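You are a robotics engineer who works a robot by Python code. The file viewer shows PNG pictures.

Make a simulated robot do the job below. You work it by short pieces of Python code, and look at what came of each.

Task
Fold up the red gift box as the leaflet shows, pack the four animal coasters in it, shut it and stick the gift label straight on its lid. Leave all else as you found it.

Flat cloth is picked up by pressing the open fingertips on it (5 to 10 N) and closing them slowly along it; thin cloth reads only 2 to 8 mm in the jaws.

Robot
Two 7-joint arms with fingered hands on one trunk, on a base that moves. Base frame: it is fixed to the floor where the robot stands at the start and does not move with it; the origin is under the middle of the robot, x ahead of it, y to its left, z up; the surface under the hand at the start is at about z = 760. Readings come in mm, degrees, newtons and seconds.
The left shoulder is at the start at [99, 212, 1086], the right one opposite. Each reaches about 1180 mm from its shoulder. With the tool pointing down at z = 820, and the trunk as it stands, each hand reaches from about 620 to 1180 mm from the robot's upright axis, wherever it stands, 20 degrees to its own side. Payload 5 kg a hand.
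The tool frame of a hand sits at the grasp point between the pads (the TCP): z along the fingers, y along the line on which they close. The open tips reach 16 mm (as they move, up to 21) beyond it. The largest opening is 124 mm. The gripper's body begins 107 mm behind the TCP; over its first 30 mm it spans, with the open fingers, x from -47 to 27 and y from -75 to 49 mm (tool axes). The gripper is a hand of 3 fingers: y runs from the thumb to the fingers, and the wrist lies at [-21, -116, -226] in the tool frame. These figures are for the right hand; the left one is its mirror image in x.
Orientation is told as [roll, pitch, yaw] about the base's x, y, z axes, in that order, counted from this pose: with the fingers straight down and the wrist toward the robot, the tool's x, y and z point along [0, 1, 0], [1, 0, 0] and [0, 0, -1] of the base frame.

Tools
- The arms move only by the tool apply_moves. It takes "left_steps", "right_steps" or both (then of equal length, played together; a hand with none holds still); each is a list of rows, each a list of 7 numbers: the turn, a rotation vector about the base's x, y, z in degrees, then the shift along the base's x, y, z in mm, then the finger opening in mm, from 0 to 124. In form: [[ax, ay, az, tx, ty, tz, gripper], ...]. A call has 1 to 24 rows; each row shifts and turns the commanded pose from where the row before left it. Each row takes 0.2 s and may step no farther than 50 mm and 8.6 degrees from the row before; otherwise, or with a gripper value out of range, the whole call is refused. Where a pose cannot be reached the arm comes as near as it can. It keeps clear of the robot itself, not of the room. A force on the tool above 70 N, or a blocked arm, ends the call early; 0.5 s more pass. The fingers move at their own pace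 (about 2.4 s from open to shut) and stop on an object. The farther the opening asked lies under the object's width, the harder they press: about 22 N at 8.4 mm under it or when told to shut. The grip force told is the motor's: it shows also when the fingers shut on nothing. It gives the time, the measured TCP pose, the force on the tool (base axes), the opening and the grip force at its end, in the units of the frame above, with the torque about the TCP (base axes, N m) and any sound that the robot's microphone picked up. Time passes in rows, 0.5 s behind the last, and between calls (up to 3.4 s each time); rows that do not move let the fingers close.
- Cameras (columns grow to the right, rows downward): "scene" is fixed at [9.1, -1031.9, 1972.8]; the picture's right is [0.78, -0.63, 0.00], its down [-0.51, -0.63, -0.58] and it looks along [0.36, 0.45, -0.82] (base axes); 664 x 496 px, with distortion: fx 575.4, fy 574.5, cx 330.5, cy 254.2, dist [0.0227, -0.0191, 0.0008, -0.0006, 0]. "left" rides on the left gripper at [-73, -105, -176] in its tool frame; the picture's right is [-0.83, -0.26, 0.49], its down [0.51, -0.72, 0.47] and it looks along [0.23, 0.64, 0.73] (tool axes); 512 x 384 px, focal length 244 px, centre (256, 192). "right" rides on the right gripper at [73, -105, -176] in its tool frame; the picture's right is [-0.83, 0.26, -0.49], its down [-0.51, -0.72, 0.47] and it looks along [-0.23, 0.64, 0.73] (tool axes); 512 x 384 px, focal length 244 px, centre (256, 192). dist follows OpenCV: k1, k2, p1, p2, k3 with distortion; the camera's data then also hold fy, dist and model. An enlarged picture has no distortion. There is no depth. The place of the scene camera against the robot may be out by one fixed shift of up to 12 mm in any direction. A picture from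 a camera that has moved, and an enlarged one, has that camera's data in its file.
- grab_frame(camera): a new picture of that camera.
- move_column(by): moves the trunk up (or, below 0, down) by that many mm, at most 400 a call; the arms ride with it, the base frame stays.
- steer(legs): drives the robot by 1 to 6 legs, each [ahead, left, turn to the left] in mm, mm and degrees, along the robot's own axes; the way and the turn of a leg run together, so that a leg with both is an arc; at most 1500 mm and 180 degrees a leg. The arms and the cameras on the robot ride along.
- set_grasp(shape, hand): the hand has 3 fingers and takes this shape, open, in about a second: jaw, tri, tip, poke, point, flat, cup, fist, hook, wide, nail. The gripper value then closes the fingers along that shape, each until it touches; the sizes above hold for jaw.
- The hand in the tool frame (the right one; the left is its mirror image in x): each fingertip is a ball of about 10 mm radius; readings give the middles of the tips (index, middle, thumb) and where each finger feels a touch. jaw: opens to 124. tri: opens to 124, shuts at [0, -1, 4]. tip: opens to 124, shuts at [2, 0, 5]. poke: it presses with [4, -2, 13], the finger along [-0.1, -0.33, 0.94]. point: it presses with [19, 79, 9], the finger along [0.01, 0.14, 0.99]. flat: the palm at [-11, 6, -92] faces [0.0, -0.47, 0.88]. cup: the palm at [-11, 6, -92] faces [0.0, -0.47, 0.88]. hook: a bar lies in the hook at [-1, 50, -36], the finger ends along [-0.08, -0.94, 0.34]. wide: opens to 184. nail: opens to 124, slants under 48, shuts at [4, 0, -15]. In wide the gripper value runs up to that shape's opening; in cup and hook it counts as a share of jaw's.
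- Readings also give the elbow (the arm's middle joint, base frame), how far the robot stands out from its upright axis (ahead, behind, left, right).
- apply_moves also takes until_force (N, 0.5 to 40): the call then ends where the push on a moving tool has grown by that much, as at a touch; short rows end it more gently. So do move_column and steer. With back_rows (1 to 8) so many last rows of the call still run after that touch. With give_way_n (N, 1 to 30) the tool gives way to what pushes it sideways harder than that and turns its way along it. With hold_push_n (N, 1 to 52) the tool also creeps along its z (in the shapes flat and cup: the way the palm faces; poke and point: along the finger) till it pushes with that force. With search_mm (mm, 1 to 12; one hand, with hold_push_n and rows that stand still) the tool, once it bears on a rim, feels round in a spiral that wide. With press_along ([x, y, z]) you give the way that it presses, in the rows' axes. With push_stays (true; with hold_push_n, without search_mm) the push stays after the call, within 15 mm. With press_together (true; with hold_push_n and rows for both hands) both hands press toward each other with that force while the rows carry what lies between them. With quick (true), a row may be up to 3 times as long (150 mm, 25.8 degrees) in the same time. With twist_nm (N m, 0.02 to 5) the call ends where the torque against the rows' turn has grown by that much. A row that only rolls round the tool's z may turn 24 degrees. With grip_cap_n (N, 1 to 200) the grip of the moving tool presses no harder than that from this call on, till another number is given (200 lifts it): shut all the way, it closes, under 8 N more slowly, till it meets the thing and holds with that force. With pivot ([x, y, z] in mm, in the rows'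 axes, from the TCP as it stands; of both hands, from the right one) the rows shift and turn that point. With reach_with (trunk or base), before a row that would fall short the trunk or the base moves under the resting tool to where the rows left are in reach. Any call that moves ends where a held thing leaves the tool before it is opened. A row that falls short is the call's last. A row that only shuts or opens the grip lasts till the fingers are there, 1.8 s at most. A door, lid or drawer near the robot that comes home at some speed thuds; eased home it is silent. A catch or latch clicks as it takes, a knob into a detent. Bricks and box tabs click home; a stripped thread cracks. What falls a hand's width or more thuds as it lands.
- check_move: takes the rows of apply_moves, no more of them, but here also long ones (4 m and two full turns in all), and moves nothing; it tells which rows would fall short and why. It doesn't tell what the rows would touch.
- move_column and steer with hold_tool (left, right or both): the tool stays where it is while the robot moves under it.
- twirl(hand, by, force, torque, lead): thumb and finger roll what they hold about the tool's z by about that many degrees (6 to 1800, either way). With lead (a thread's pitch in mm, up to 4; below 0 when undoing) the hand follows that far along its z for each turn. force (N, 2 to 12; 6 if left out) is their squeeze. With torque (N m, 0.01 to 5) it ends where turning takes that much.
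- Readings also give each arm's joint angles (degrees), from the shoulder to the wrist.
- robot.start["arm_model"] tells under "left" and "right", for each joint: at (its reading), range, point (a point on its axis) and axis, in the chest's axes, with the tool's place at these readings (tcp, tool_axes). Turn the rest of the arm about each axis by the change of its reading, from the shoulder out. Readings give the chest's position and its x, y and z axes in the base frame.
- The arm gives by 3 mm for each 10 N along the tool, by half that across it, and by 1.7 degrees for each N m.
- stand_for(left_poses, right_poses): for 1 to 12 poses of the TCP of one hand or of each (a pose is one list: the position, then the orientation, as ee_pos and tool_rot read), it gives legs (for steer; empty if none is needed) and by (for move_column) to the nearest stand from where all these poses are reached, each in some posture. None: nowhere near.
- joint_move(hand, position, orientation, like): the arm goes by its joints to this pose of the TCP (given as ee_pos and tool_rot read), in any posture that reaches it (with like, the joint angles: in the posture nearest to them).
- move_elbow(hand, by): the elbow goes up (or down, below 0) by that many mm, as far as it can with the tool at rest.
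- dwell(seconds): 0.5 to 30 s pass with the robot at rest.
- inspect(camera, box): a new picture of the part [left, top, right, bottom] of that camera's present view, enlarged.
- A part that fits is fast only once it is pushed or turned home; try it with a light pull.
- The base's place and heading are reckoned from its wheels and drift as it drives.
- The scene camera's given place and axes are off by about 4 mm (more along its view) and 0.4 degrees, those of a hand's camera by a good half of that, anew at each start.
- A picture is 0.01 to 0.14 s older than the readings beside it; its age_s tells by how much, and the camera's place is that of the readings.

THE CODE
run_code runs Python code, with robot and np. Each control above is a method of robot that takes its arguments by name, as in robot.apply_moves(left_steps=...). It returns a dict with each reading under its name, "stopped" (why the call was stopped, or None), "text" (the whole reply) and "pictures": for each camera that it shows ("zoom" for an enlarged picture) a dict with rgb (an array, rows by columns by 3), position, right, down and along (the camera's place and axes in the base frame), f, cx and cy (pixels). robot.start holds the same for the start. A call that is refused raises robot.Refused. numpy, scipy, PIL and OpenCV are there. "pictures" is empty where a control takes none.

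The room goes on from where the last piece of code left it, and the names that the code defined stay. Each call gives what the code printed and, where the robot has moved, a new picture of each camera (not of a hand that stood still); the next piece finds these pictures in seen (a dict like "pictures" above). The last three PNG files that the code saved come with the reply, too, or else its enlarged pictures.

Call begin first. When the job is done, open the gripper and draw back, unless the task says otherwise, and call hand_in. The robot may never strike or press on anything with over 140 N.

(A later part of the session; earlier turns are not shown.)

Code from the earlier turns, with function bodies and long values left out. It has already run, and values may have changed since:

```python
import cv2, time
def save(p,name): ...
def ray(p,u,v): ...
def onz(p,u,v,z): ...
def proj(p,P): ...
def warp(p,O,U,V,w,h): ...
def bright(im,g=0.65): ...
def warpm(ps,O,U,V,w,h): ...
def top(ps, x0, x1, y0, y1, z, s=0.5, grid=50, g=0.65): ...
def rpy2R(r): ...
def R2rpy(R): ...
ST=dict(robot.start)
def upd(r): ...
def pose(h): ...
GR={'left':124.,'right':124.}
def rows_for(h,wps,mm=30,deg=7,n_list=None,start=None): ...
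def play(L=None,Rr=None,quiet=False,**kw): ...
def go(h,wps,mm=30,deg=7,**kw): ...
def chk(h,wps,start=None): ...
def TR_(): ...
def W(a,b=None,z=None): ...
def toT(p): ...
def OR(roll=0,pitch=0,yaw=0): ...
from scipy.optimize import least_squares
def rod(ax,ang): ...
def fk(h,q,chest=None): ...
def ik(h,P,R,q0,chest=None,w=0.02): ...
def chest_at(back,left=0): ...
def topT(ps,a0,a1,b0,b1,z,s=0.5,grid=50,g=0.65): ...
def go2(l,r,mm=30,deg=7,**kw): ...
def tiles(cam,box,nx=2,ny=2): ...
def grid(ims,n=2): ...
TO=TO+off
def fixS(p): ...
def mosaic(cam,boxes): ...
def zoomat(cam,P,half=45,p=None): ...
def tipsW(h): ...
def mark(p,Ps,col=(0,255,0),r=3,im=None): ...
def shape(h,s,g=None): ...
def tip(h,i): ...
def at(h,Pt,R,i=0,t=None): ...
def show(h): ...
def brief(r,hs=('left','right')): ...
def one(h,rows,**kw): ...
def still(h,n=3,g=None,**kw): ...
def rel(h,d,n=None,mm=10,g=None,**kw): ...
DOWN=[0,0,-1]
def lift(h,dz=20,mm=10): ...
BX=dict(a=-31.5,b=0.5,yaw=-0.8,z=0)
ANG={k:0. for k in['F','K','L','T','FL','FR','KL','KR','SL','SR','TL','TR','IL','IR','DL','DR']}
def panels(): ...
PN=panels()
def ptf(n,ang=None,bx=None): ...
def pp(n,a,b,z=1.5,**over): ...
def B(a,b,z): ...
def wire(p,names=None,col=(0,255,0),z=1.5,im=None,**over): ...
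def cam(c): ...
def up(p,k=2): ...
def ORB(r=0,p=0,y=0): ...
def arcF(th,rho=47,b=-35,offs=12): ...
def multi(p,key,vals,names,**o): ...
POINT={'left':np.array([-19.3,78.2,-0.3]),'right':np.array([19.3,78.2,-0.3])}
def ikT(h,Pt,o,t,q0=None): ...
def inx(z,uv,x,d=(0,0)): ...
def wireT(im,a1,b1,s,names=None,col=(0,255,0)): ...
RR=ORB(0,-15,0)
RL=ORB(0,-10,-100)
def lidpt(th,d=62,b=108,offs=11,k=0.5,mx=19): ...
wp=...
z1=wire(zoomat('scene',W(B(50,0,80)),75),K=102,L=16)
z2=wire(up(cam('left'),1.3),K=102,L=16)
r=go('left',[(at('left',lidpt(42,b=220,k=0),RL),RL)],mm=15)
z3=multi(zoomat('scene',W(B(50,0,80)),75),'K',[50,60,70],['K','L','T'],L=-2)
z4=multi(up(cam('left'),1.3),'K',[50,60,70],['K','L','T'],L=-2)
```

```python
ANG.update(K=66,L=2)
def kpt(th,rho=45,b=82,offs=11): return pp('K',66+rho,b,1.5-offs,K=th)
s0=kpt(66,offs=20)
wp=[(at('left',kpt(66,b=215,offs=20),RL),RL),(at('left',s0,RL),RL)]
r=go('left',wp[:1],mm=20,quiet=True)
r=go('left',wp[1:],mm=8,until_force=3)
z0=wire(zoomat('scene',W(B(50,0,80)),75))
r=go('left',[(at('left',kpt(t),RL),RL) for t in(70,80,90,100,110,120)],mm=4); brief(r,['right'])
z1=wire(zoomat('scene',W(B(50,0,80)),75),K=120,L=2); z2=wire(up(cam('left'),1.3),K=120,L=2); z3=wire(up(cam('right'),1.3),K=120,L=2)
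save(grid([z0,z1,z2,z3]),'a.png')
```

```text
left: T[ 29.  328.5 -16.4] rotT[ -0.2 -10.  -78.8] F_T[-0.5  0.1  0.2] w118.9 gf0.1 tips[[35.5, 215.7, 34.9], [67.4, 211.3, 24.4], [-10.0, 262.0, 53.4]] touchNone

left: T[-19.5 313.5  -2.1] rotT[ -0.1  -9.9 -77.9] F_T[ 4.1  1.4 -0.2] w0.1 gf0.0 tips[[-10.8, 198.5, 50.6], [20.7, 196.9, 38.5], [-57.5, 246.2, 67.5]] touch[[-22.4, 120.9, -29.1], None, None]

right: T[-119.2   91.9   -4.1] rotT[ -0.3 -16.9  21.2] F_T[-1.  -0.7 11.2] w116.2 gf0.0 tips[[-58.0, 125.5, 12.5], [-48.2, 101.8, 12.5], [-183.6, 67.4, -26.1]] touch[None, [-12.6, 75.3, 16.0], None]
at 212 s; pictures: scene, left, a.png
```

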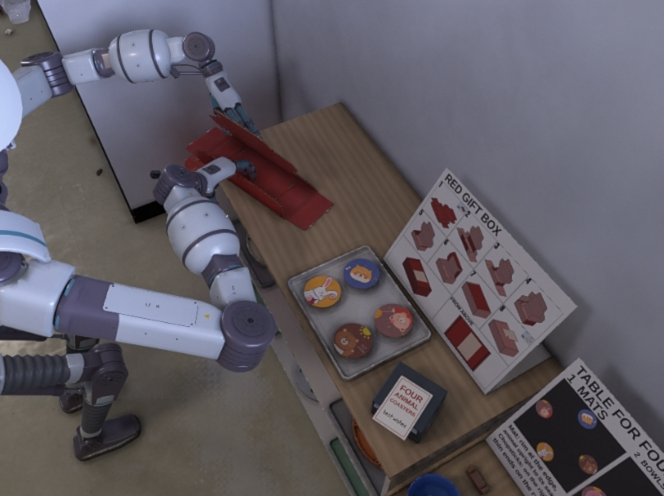

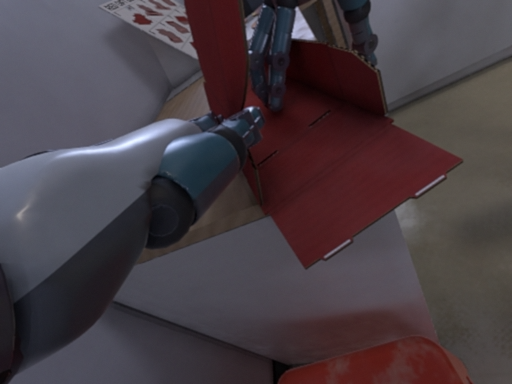

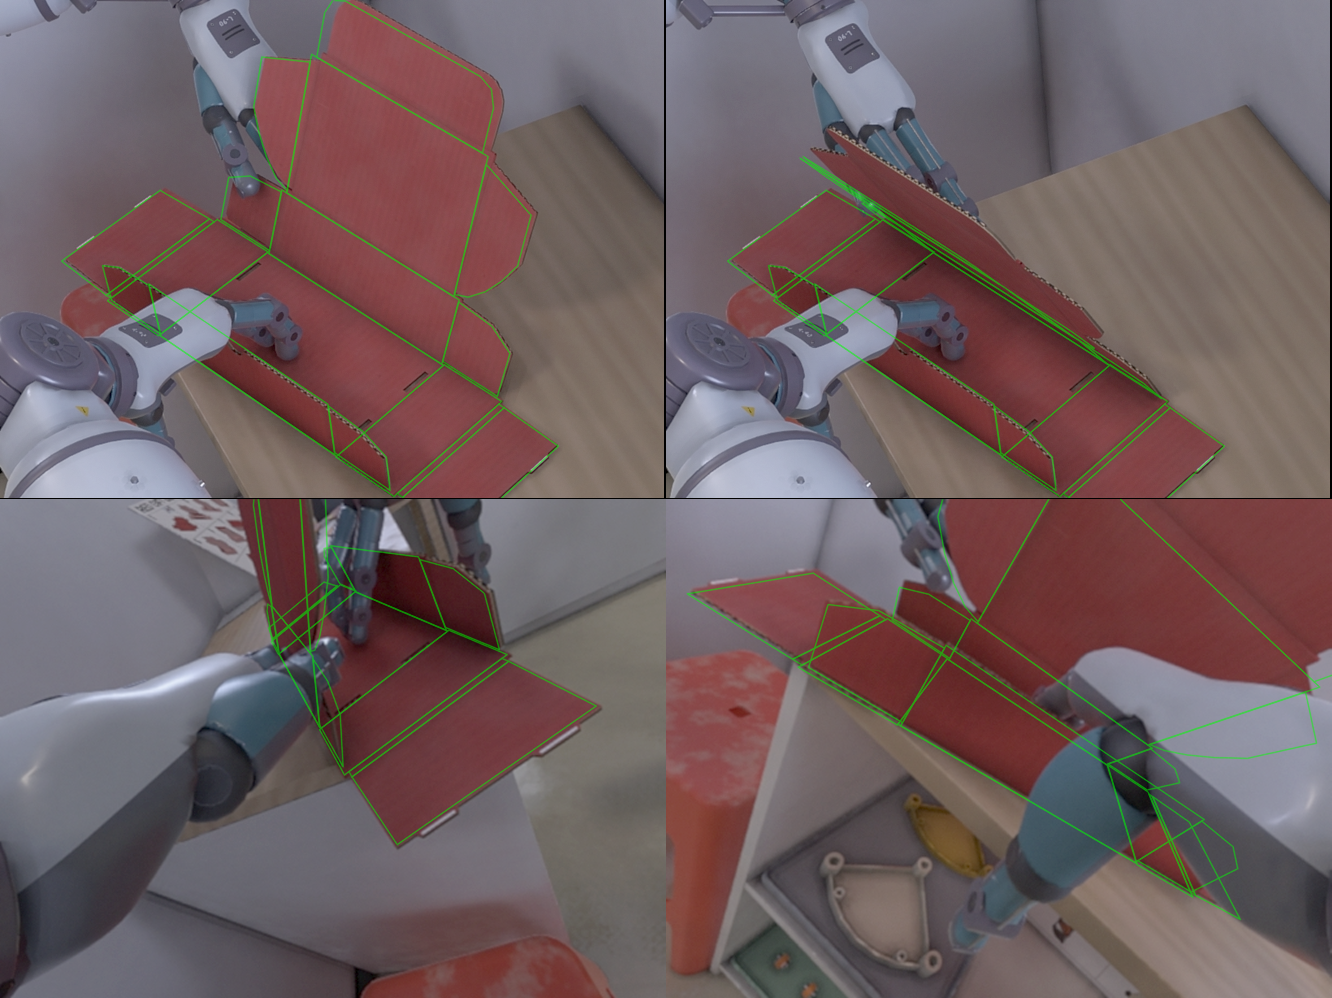

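```python
r=go('left',[(at('left',kpt(t),RL),RL) for t in(128,137)],mm=3); still('left',3); brief(r,['right'])
z1=multi(zoomat('scene',W(B(20,0,80)),75),'K',[120,130,140],['K','KR','L'],L=4)
r=go('left',[(at('left',kpt(t),RL),RL) for t in(125,110,95,80,68)],mm=6)
z2=multi(zoomat('scene',W(B(50,0,80)),75),'K',[80,90,100],['K','KR','KL','L'],L=2); z3=multi(up(cam('left'),1.3),'K',[80,90,100],['K','KL','L'],L=2)
save(grid([z1,z2,z3]),'a.png')
```

```text
left: T[-31.9 310.7 -12.1] rotT[ -0.  -10.7 -78.2] F_T[ 4.4 -0.   3.5] w119.0 gf0.1 tips[[-25.0, 198.7, 40.9], [7.6, 194.5, 30.3], [-70.5, 244.6, 58.2]] touch[[-21.0, 118.6, -25.1], None, None]

left: T[-32.2 310.9 -12.1] rotT[ -0.  -10.7 -78.2] F_T[3.1 1.3 3.6] w0.1 gf0.0 tips[[-24.7, 198.5, 40.2], [7.3, 194.6, 30.3], [-70.8, 244.7, 58.2]] touch[[-20.9, 119.3, -24.5], None, None]

right: T[-119.2   91.7   -4. ] rotT[ -0.3 -16.9  21.1] F_T[-1.7 -1.1 12.4] w116.2 gf0.1 tips[[-57.9, 125.6, 12.4], [-48.1, 102.4, 12.4], [-183.5, 67.5, -26.2]] touch[None, [-13.4, 74.7, 15.5], None]

left: T[ 15.6 327.2 -13.6] rotT[  0.2  -9.5 -80.1] F_T[-0.6  0.2  0.1] w119.0 gf0.0 tips[[19.0, 213.8, 36.4], [51.3, 208.8, 26.3], [-25.1, 260.9, 55.3]] touch[None, None, [-37.9, 60.5, -59.4]]
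at 221 s; pictures: scene, left, a.png
```

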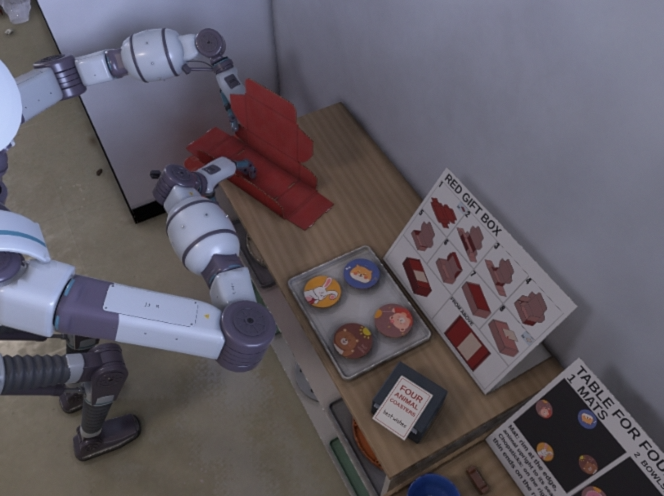

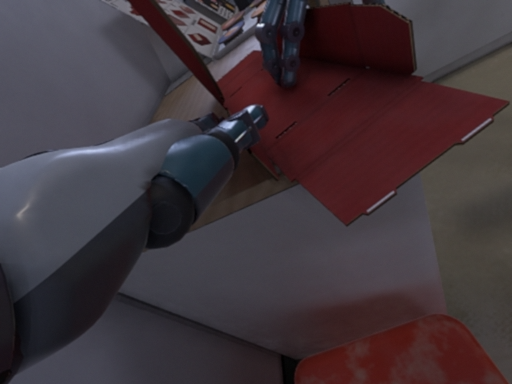

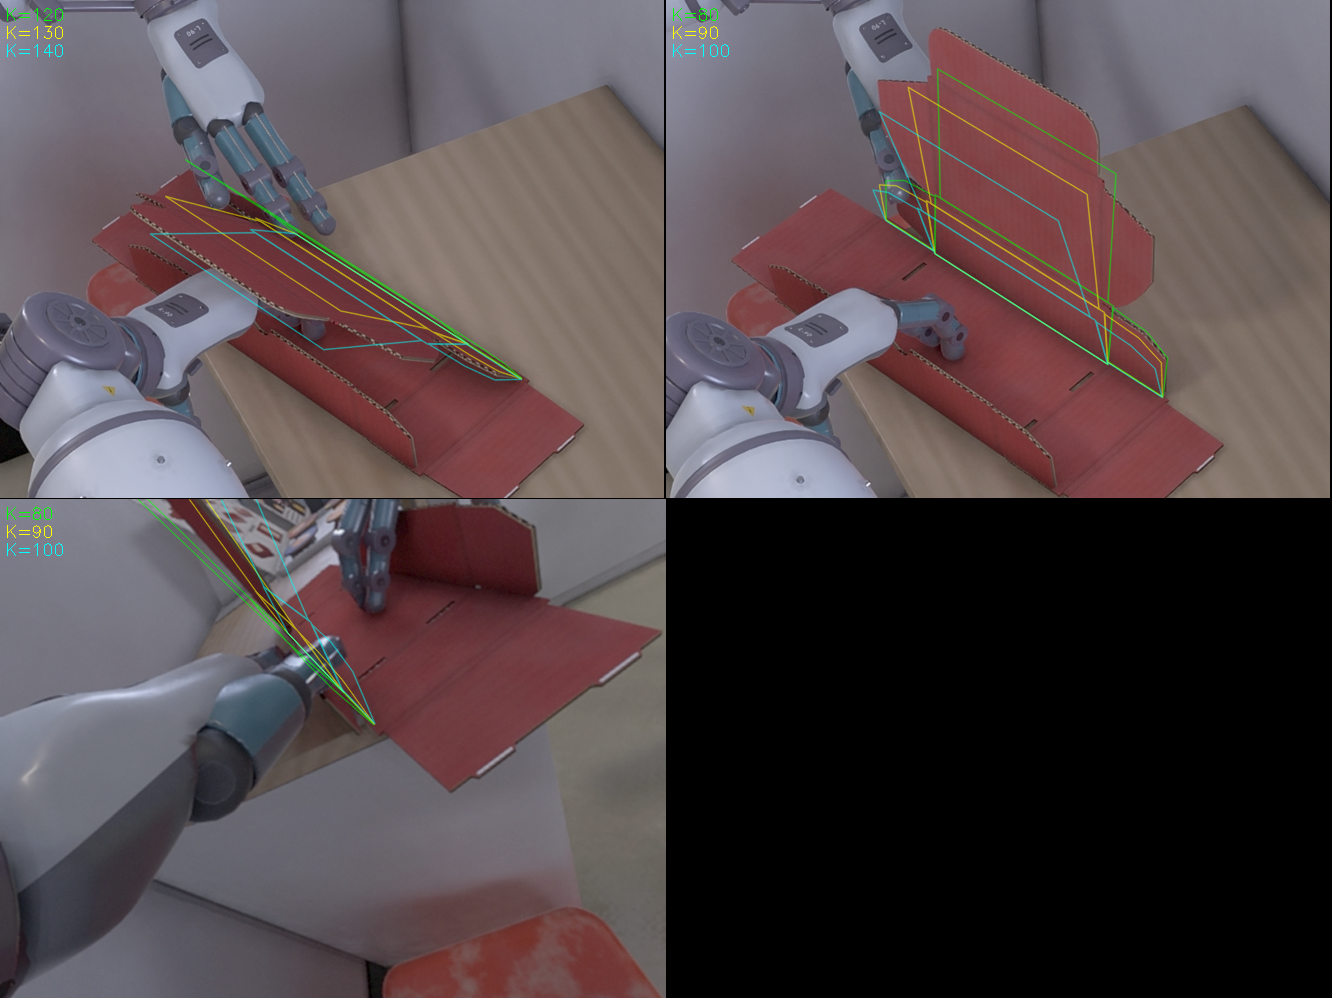

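```python
r=go('left',[(at('left',kpt(88,rho=50),RL),RL),(at('left',kpt(88,rho=52,b=150,offs=14),RL),RL),(at('left',kpt(88,rho=55,b=215,offs=16),RL),RL),(at('left',B(40,240,130),ORB(0,5,-100)),ORB(0,5,-100))],mm=10)
z2=multi(zoomat('scene',W(B(50,0,80)),75),'K',[80,90,100],['K','KR','KL','L'],L=2); z3=multi(up(cam('left'),1.3),'K',[80,90,100],['K','KL','L'],L=2)
save(grid([z2,z3]),'a.png')
```

```text
left: T[-91.2 461.4 109.8] rotT[  0.2   5.  -78.5] F_T[-0.4 -0.3  0.2] w119.0 gf0.0 tips[[-82.9, 339.4, 130.1], [-51.0, 338.2, 117.7], [-127.0, 378.9, 161.9]] touchNone
at 231 s; pictures: scene, left, a.png
```

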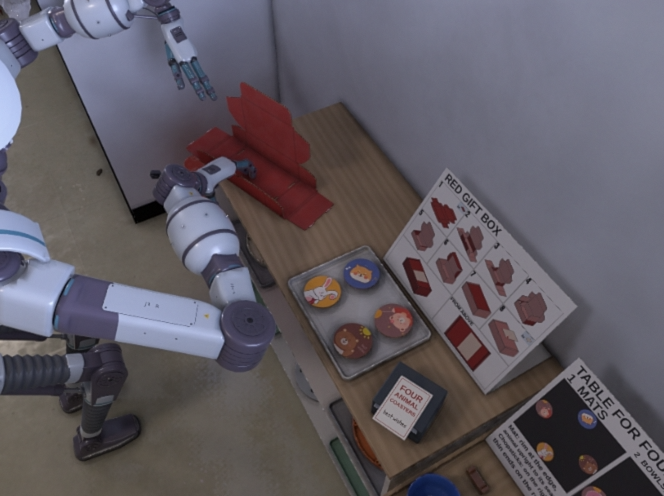

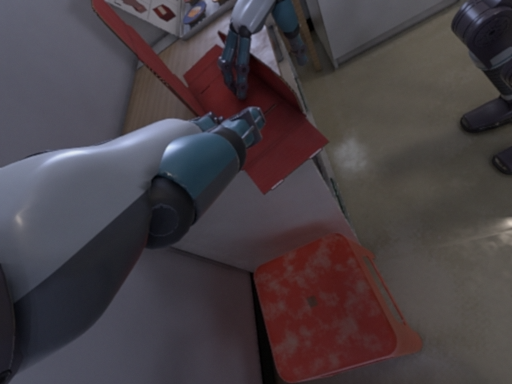

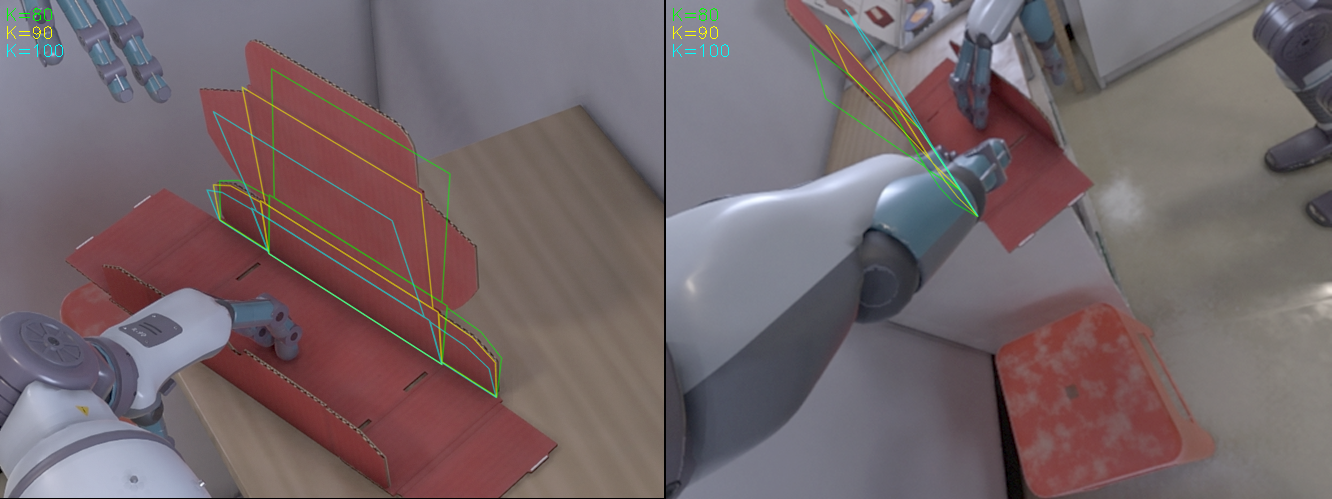

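```python
ANG.update(K=89,L=2,F=90)
shape('left','point'); GR['left']=0; still('left',4,quiet=True); print(ST['left_fingertips'])
def earpt(n,th,rho=42,hgt=35,offs=11):
    sa=-1 if n[0]=='F' else 1; sb=1 if n[1]=='L' else -1
    return pp(n,sa*(66+hgt-1.5),sb*(104+rho),1.5-offs,**{n:th})
RL=ORB(0,5,-65); tl=POINT['left']
s0=earpt('FL',0,offs=22)
wp=[(at('left',s0+[0,0,80],RL,t=tl),RL),(at('left',s0,RL,t=tl),RL)]
arc=[(at('left',earpt('FL',t),RL,t=tl),RL) for t in(0,15,30,45,60,75,90,105,118,128)]
print(chk('left',wp+arc))
r=go('left',wp[:1],mm=25,quiet=True); r=go('left',wp[1:],mm=10,until_force=3)
if not r['stopped']:
    r=go('left',arc,mm=5); brief(r,['right'])
    z1=multi(zoomat('scene',W(B(-20,80,30)),40),'FL',[120,130],['F','FL'])
    r=go('left',[(at('left',earpt('FL',t),RL,t=tl),RL) for t in(110,90,70,55)]+[(at('left',earpt('FL',55,offs=25)+[0,0,70],RL,t=tl),RL)],mm=8)
    z2=multi(zoomat('scene',W(B(-20,80,30)),40),'FL',[80,90],['F','FL'])
    save(grid([z1,z2,multi(up(cam('left'),1.3),'FL',[80,90],['F','FL'])]),'a.png')
```

```text
left point [[-19.4, 79.0, -0.1], [14.2, -8.9, -64.4], [-24.3, 41.1, -32.1]]
[[-18.3, 77.0, 0.4], [14.4, -9.0, -68.8], [-23.6, 36.9, -33.3]]
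every row is in reach
left fingertips at the last pose, as now bent (base frame): [[502.0, 70.0, 794.0], [482.0, 153.0, 871.0], [477.0, 97.0, 831.0]]
left: T[-211.7  277.    40.4] rotT[ -0.1   4.9 -43.8] F_T[-0.3 -0.9  0.4] w118.9 gf0.1 tips[[-169.0, 210.7, 33.5], [-203.9, 289.6, 109.7], [-199.4, 232.6, 70.5]] touchNone

left: T[-132.5  242.2   41.2] rotT[ -0.2   5.  -43.7] F_T[-0.1  0.7 -1.2] w119.4 gf0.0 tips[[-91.8, 178.0, 34.0], [-124.5, 254.9, 110.5], [-120.1, 197.8, 71.2]] touch[[-27.7, 77.4, -19.4], None, None]

right: T[-119.    91.8   -4.3] rotT[ -0.3 -16.9  21.2] F_T[-0.2 -1.3 11.3] w117.0 gf0.1 tips[[-56.8, 124.4, 12.3], [-48.6, 103.2, 12.9], [-183.8, 66.7, -27.2]] touch[None, [-13.3, 75.0, 15.5], None]

left: T[-172.   293.1  111.8] rotT[ -0.2   5.  -43.9] F_T[ 1.  -0.8 -0.3] w0.0 gf0.1 tips[[-130.1, 226.0, 105.4], [-164.0, 305.7, 181.1], [-159.7, 248.6, 141.8]] touchNone
at 257 s; pictures: scene, left, a.png
```

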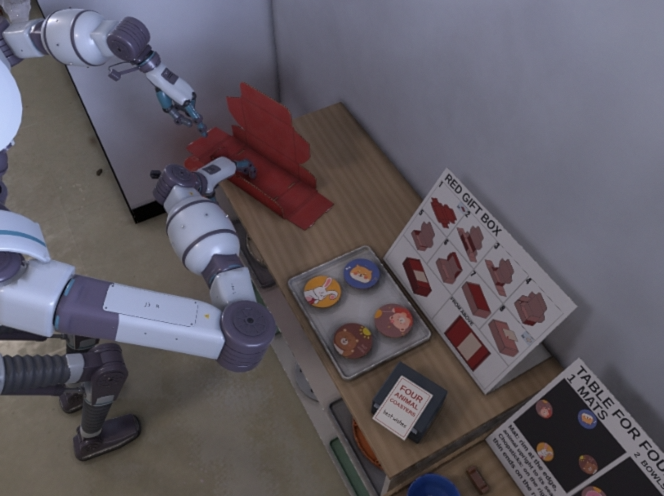

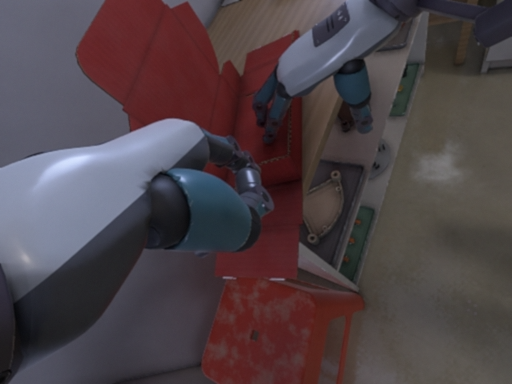

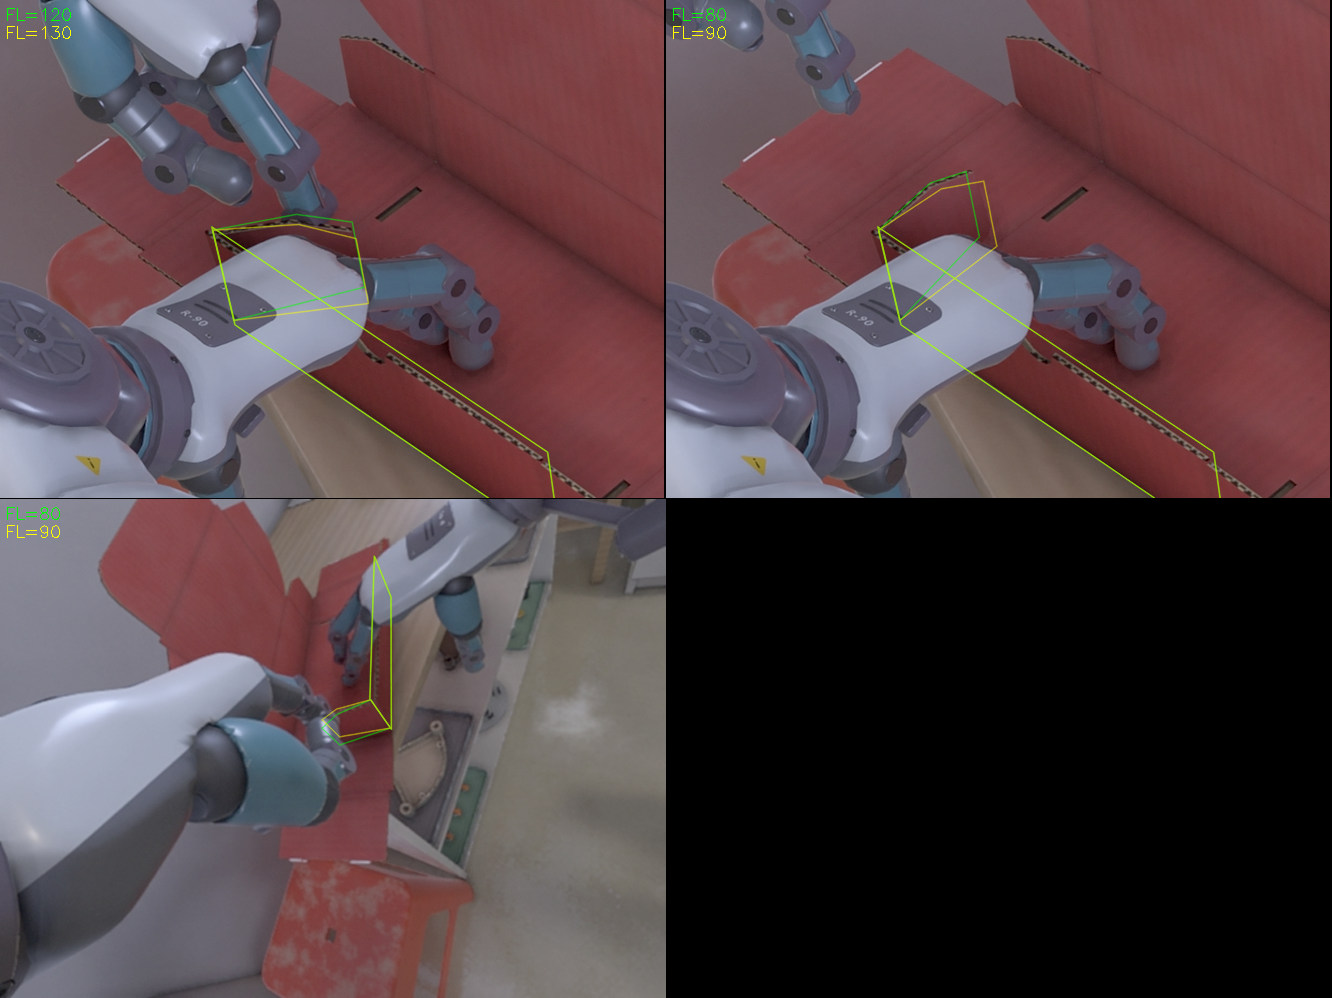

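```python
def fold_ear(h,n,R,th0,th1,rho=42,hgt=35,thback=70):
    t_=POINT[h]; A=lambda P:(at(h,P,R,t=t_),R)
    s0=earpt(n,th0,rho,hgt,offs=22)
    arc=[A(earpt(n,t,rho,hgt)) for t in list(np.arange(th0,th1-5,14))+[th1]]
    wp=[A(s0+[0,0,75]),A(s0)]
    c=chk(h,wp+arc)
    if not c.startswith('every'): print(c); return None
    r=go(h,wp[:1],mm=20,quiet=True); r=go(h,wp[1:],mm=10,until_force=3,quiet=True)
    if r['stopped']: return None
    r=go(h,arc,mm=5)
    ctr=W(earpt(n,90,0,30))
    z1=multi(zoomat('scene',ctr,40),n,[130,140],[n[0],n])
    r=go(h,[A(earpt(n,t,rho,hgt)) for t in(120,100,85)]+[A(earpt(n,85,rho,hgt,offs=24)),A(earpt(n,85,rho,hgt,offs=26)+[0,0,75])],mm=8,quiet=True)
    z2=multi(zoomat('scene',ctr,40),n,[80,90],[n[0],n])
    return [z1,z2]
o1=fold_ear('left','FL',RL,72,138)
save(grid(o1),'a.png')
```

```text
left: T[-132.7  235.5   41.1] rotT[  0.    4.8 -43.7] F_T[0.  1.  0.4] w118.8 gf0.0 tips[[-90.5, 168.6, 34.9], [-125.1, 248.1, 110.4], [-120.4, 191.1, 71.2]] touch[[-27.4, 80.2, -1.4], None, None]
at 272 s; pictures: scene, left, a.png
```

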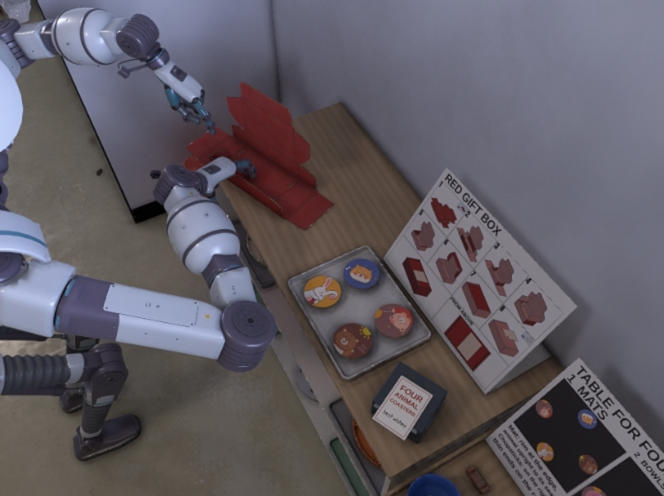

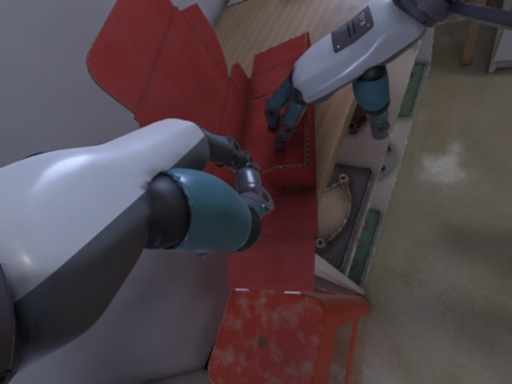

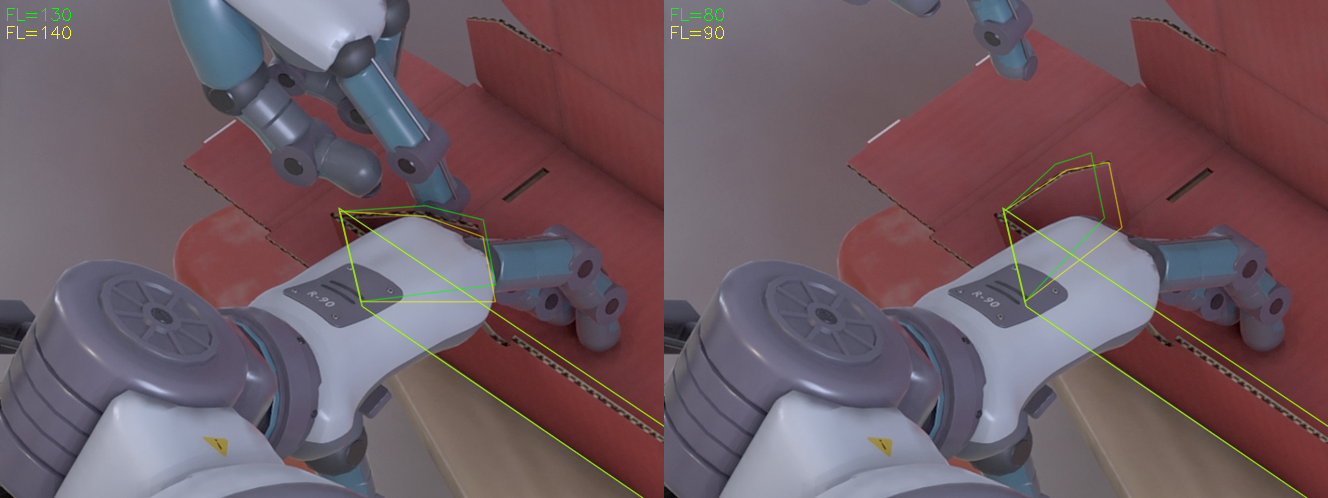

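```python
ANG.update(FL=90,F=88)
r=go('left',[(at('left',B(20,215,115),RL,t=tl),RL),(at('left',B(90,205,112),RL,t=tl),RL)],quiet=True)
o1=fold_ear('left','KL',RL,0,138,rho=43)
save(grid(o1+[multi(up(cam('left'),1.3),'KL',[80,90],['K','KL']),multi(up(cam('right'),1.3),'KL',[80,90],['K','KL'])]),'a.png')
```

```text
left: T[-75.9 255.3  41.4] rotT[  0.2   5.  -43.8] F_T[1.4 0.5 1.2] w0.2 gf0.1 tips[[-26.8, 178.3, 38.7], [-68.3, 267.6, 110.8], [-63.7, 210.8, 71.3]] touch[[-28.6, 87.0, -1.0], None, None]
at 294 s; pictures: scene, left, a.png
```

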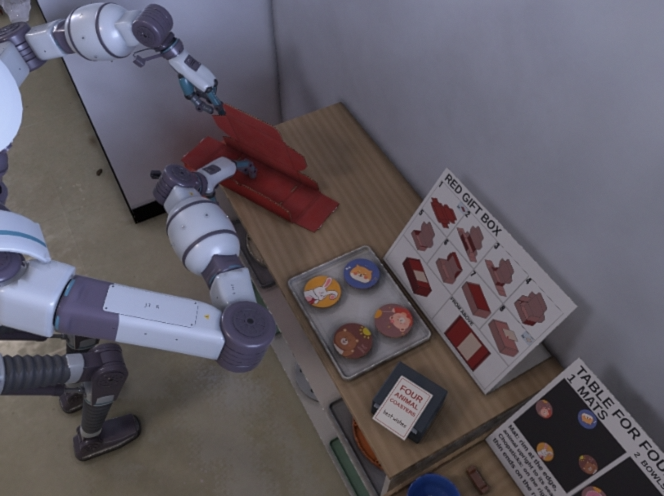

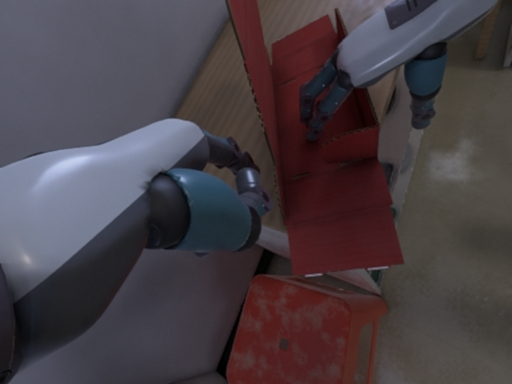

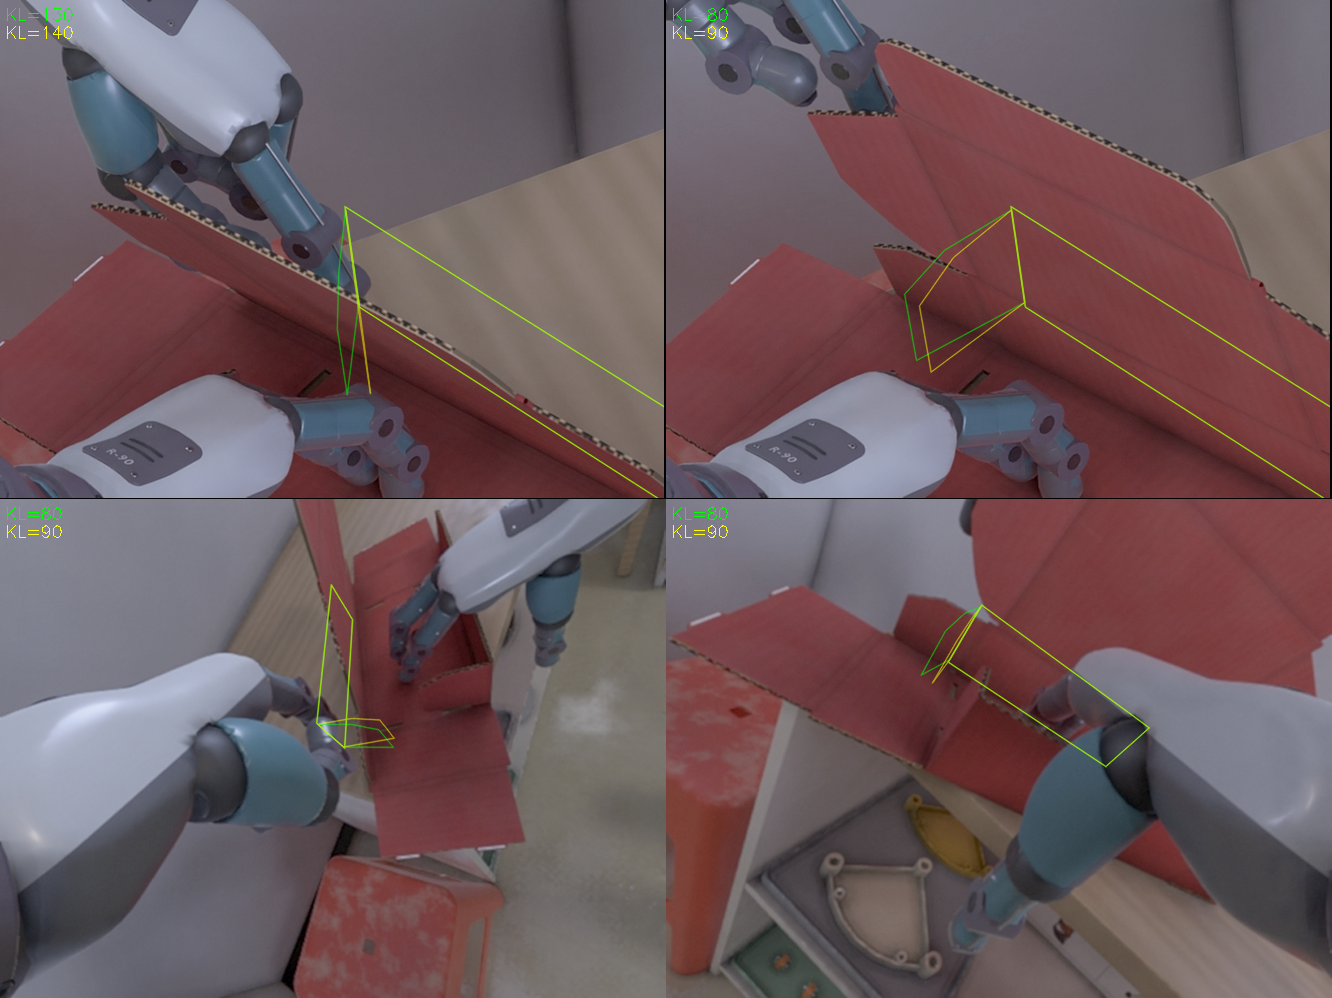

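```python
brief(ST|{'text':''})
r=go('left',[(at('left',B(45,190,112),RL,t=tl),RL),(at('left',B(45,240,112),RL,t=tl),RL)],mm=10)
ps2=tiles('scene',[170,70,360,245])
save(wireT(topT(ps2,-200,250,-200,400,3,s=0.6),250,400,0.6,['B','SL','SR','IL','IR']),'a.png')
pL=up(cam('left')); pS=zoomat('scene',W(B(20,0,60)),75)
save(wire(pL),'b.png'); save(wire(pS),'c.png')
```

```text
left: T[-102.8  307.3  119.5] rotT[  0.1   5.  -44. ] F_T[-0.3 -0.8 -0.4] w0.2 gf0.0 tips[[-60.6, 240.2, 112.9], [-95.0, 319.6, 188.8], [-90.7, 262.7, 149.4]] touch[[-28.6, 87.0, -1.0], None, None]
right: T[-119.8   90.8   -4.2] rotT[ -0.4 -17.   21.3] F_T[ 2.2  0.8 12.8] w116.2 gf0.1 tips[[-57.9, 123.6, 12.6], [-48.2, 100.8, 12.4], [-183.4, 65.2, -27.4]] touch[None, [-11.3, 75.1, 16.4], None]

left: T[-122.   411.8  116.2] rotT[  0.2   4.9 -43.5] F_T[-0.6  0.2  0.3] w0.2 gf0.1 tips[[-79.2, 345.1, 109.7], [-114.5, 424.2, 185.6], [-109.6, 367.4, 146.1]] touchNone
at 300 s; pictures: scene, left, a.png, b.png, c.png
```

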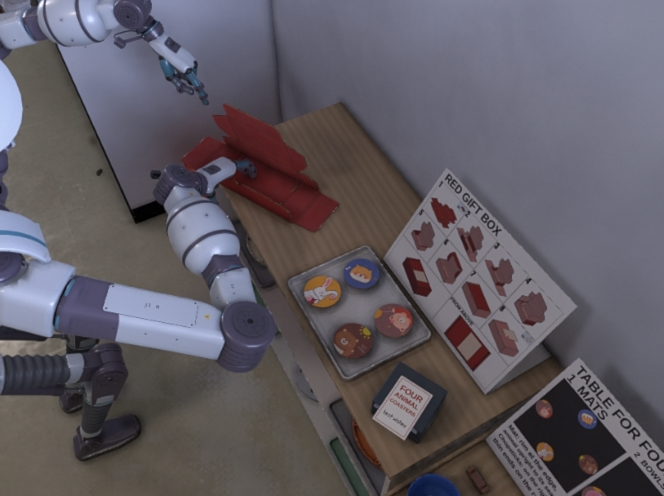

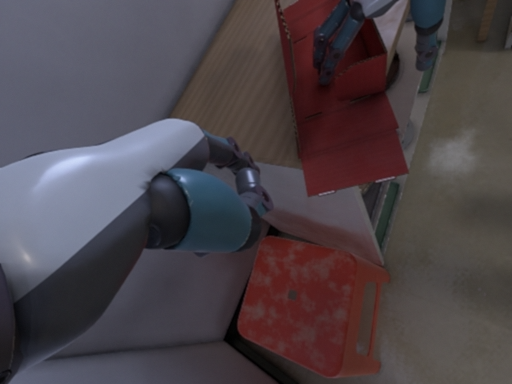

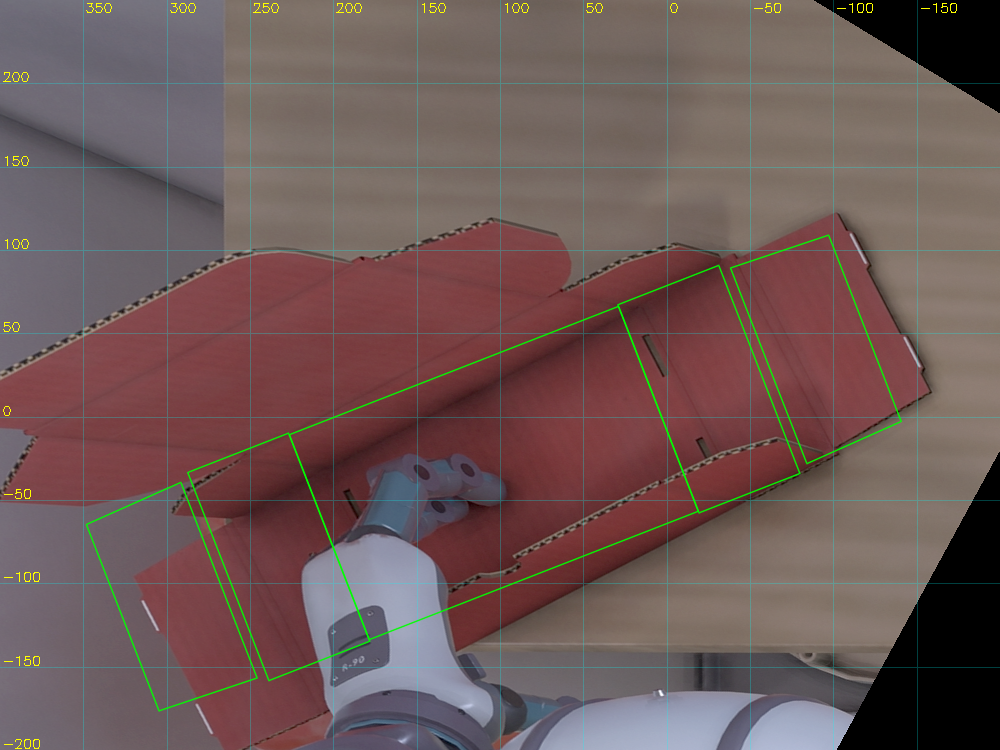

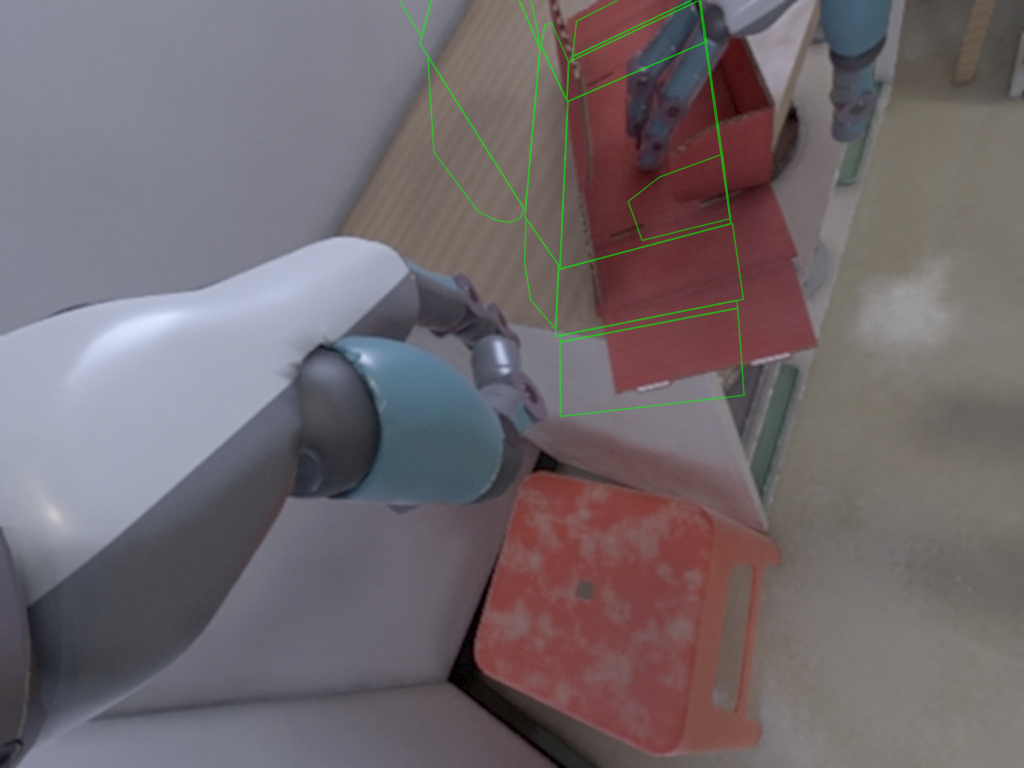

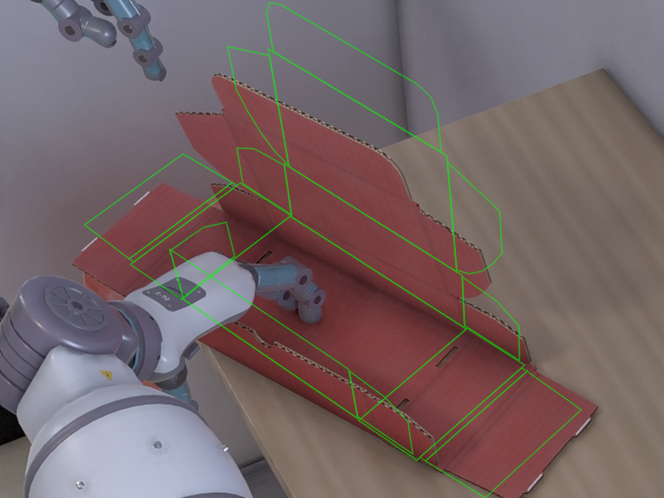

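```python
from scipy.optimize import brentq
BX.update(a=-41.5,b=81.7,yaw=27.5)
def chain(M,T,L,dors,k=0.67):
    M=np.array(M,float);T=np.array(T,float); d=np.linalg.norm(T-M); u=(T-M)/d
    n=np.array(dors,float); n-=u*(n@u); n/=np.linalg.norm(n)
    def pts(t):
        an=np.array([0,t,t+k*t]); return np.cumsum(np.array(L)[:,None]*np.stack([np.cos(an),-np.sin(an)],1),0)
    t=0 if d>=sum(L)-.1 else brentq(lambda t:np.linalg.norm(pts(t)[-1])-d,0,2.2)
    P=pts(t); a=-np.arctan2(P[-1,1],P[-1,0]); P=P@np.array([[np.cos(a),np.sin(a)],[-np.sin(a),np.cos(a)]]); P*=d/np.linalg.norm(P[-1])
    return [M]+[M+u*x+n*y for x,y in P]
def jawtips(g): return [[-8.6,9.5+g/2,5],[16,10+g/2,5],[0,-10.5-g/2,3.5]]
TIPS={'point':[[-19,78,0],[14.4,-9,-69],[-23.6,37,-33]],'flat':[[-15.5,118,-30],[15,131,-24],[-51,69,-58]]}
def skel(h,tips,shp=None):
    # tips in left-hand coordinates
    t=np.array(tips,float); out=[]
    def dors(M,T):
        u=np.array(T)-M; return np.array([0,u[2],-u[1]])
    for nm,M,T,L in(('idx',np.array([-12,39,-94.]),t[0],(51,31,21)),('mid',np.array([16,42,-99.]),t[1],(58,35,23))):
        c=chain(M,T,L,dors(M,T)); rr=[13,12.5,11.5,9.5]
        for i,s in enumerate(('1','2','3')): out.append((nm+s,c[i],c[i+1],rr[i],rr[i+1]))
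    M=np.array([-22,-37,-123.])
    c=[M,np.array([-24,-17,-66.]),np.array([-24,15,-38.]),t[2]] if shp=='point' else chain(M,t[2],(58,44,28),-dors(M,t[2]),1.0)
    rr=[18,16,13,10]
    for i,s in enumerate(('1','2','3')): out.append(('thb'+s,c[i],c[i+1],rr[i],rr[i+1]))
    out+=[('palm',np.array([-8,-55,-150.]),np.array([-10,28,-102.]),24,18),('palm',np.array([16,-55,-150.]),np.array([16,30,-106.]),22,18),
          ('wrist',np.array([8,-72,-165.]),np.array([21,-116,-226.]),38,56),('cam',np.array([-73,-110,-182.]),np.array([-20,-90,-185.]),20,8)]
    s=np.array([1 if h=='left' else -1,1,1.]); names=[];P=[];Rr=[]
    for nm,a,b,r0,r1 in out:
        for f in np.linspace(0,1,6): names.append(nm);P.append((a+(b-a)*f)*s);Rr.append(r0+(r1-r0)*f)
    return np.array(names),np.array(P),np.array(Rr)
def curskel(h):
    t=np.array(ST[h+'_fingertips'])*[1 if h=='left' else -1,1,1]; return skel(h,t,ST[h+'_shape'])
def pdist(n,Q,**over):
    R,t=ptf(n,{**ANG,**over}); L=(Q-t)@R; poly=np.array(PN[n][3],np.float32)
    d=np.array([max(0,-cv2.pointPolygonTest(poly,(float(x),float(y)),True)) for x,y in L[:,:2]])
    return np.hypot(d,L[:,2]-1.5)-1.5
def clear(sk,P,R,lim=6,names=None,**over):
    nm,pts,rr=sk; Q=(P+pts@R.T-TO)@TR_(); res={}
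    for n in names or PN:
        d=pdist(n,Q,**over)-rr
        for k in set(nm[d<lim]): res[f'{k}-{n}']=round(float(d[nm==k].min()))
    on=(Q[:,0]>-137-rr*.7)&(Q[:,1]<267+rr*.7); d=np.where(on,Q[:,2]-rr,99)
    for k in set(nm[d<lim]): res[f'{k}-tab']=round(float(d[nm==k].min()))
    return dict(sorted(res.items(),key=lambda x:x[1]))
def drawhand(p,h,im=None):
    im=bright(p['rgb']).copy() if im is None else im
    nm,pts,rr=curskel(h); P,R=pose(h); Q=P+pts@R.T
    for q,r in zip(Q,rr):
        z=(q-p['position'])@np.array(p['along'])
        if z>40:
            u,v=proj(p,q); cv2.circle(im,(int(u),int(v)),int(r*p['f']/z),(0,255,0),1)
    return im
def fit(obs,keys,bxkeys=('a','b','yaw')):
    # obs: (picture, panel, a, b, u, v)
    def f(x):
        bx={**BX,**dict(zip(bxkeys,x))}; an={**ANG,**dict(zip(keys,x[len(bxkeys):]))}; e=[]
        for p,n,a,b,u,v in obs:
            R,t=ptf(n,an,bx); Q=W(R@np.array([a,b,1.5])+t); z=(Q-p['position'])@np.array(p['along'])
            e+=list((proj(p,Q)-[u,v])*z/p['f'])
        return e
    s=least_squares(f,[BX[k] for k in bxkeys]+[ANG[k] for k in keys]); print(dict(zip(list(bxkeys)+list(keys),s.x.round(1))),np.round(s.fun,1))
    BX.update(dict(zip(bxkeys,s.x))); ANG.update(dict(zip(keys,s.x[len(bxkeys):])))
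fit([(pS,'KL',111,166,211,185),(pS,'KR',111,-166,526,337),(pS,'DL',232,151,176,113),(pS,'L',258,-98,413,203),(pS,'FR',-111,-166,437,443)],['K','L','F'],())
z=zoomat('scene',pose('left')[0]+[0,0,70],50)
save(grid([wire(pS),drawhand(z,'left'),drawhand(pS,'right')]),'a.png')
SKP=skel('left',TIPS['point'],'point')
sv=dict(ANG); ANG.update(K=89,L=2)
for t in(0,15,30,60,90,138): print(t,clear(SKP,at('left',earpt('KL',t,43),ORB(0,5,-65),t=tl),ORB(0,5,-65),12,KL=t))
ANG.update(sv)
```

```text
{'K': np.float64(102.6), 'L': np.float64(4.1), 'F': np.float64(83.9)} [-0.7 -3.1 -3.6  1.2 -0.1 -5.5  0.5  4.7 -5.5 -4.5]
0 {'idx2-KL': -2, 'idx3-KL': -2, 'idx1-DL': 7, 'idx2-DL': 12}
15 {'idx2-KL': -1, 'idx3-KL': -1, 'idx1-DL': 8, 'idx2-DL': 10}
30 {'idx2-KL': 0, 'idx3-KL': 0, 'idx1-DL': 11, 'idx2-DL': 12}
60 {'idx2-KL': 0, 'idx3-KL': 0, 'mid1-DL': 12}
90 {'idx3-KL': 0, 'idx2-KL': 1, 'mid1-DL': 8, 'palm-DL': 11}
138 {'idx2-KL': 0, 'idx3-KL': 0, 'mid1-DL': 1, 'palm-DL': 1, 'mid2-DL': 10, 'mid1-L': 12}
at 302 s; pictures: a.png
```

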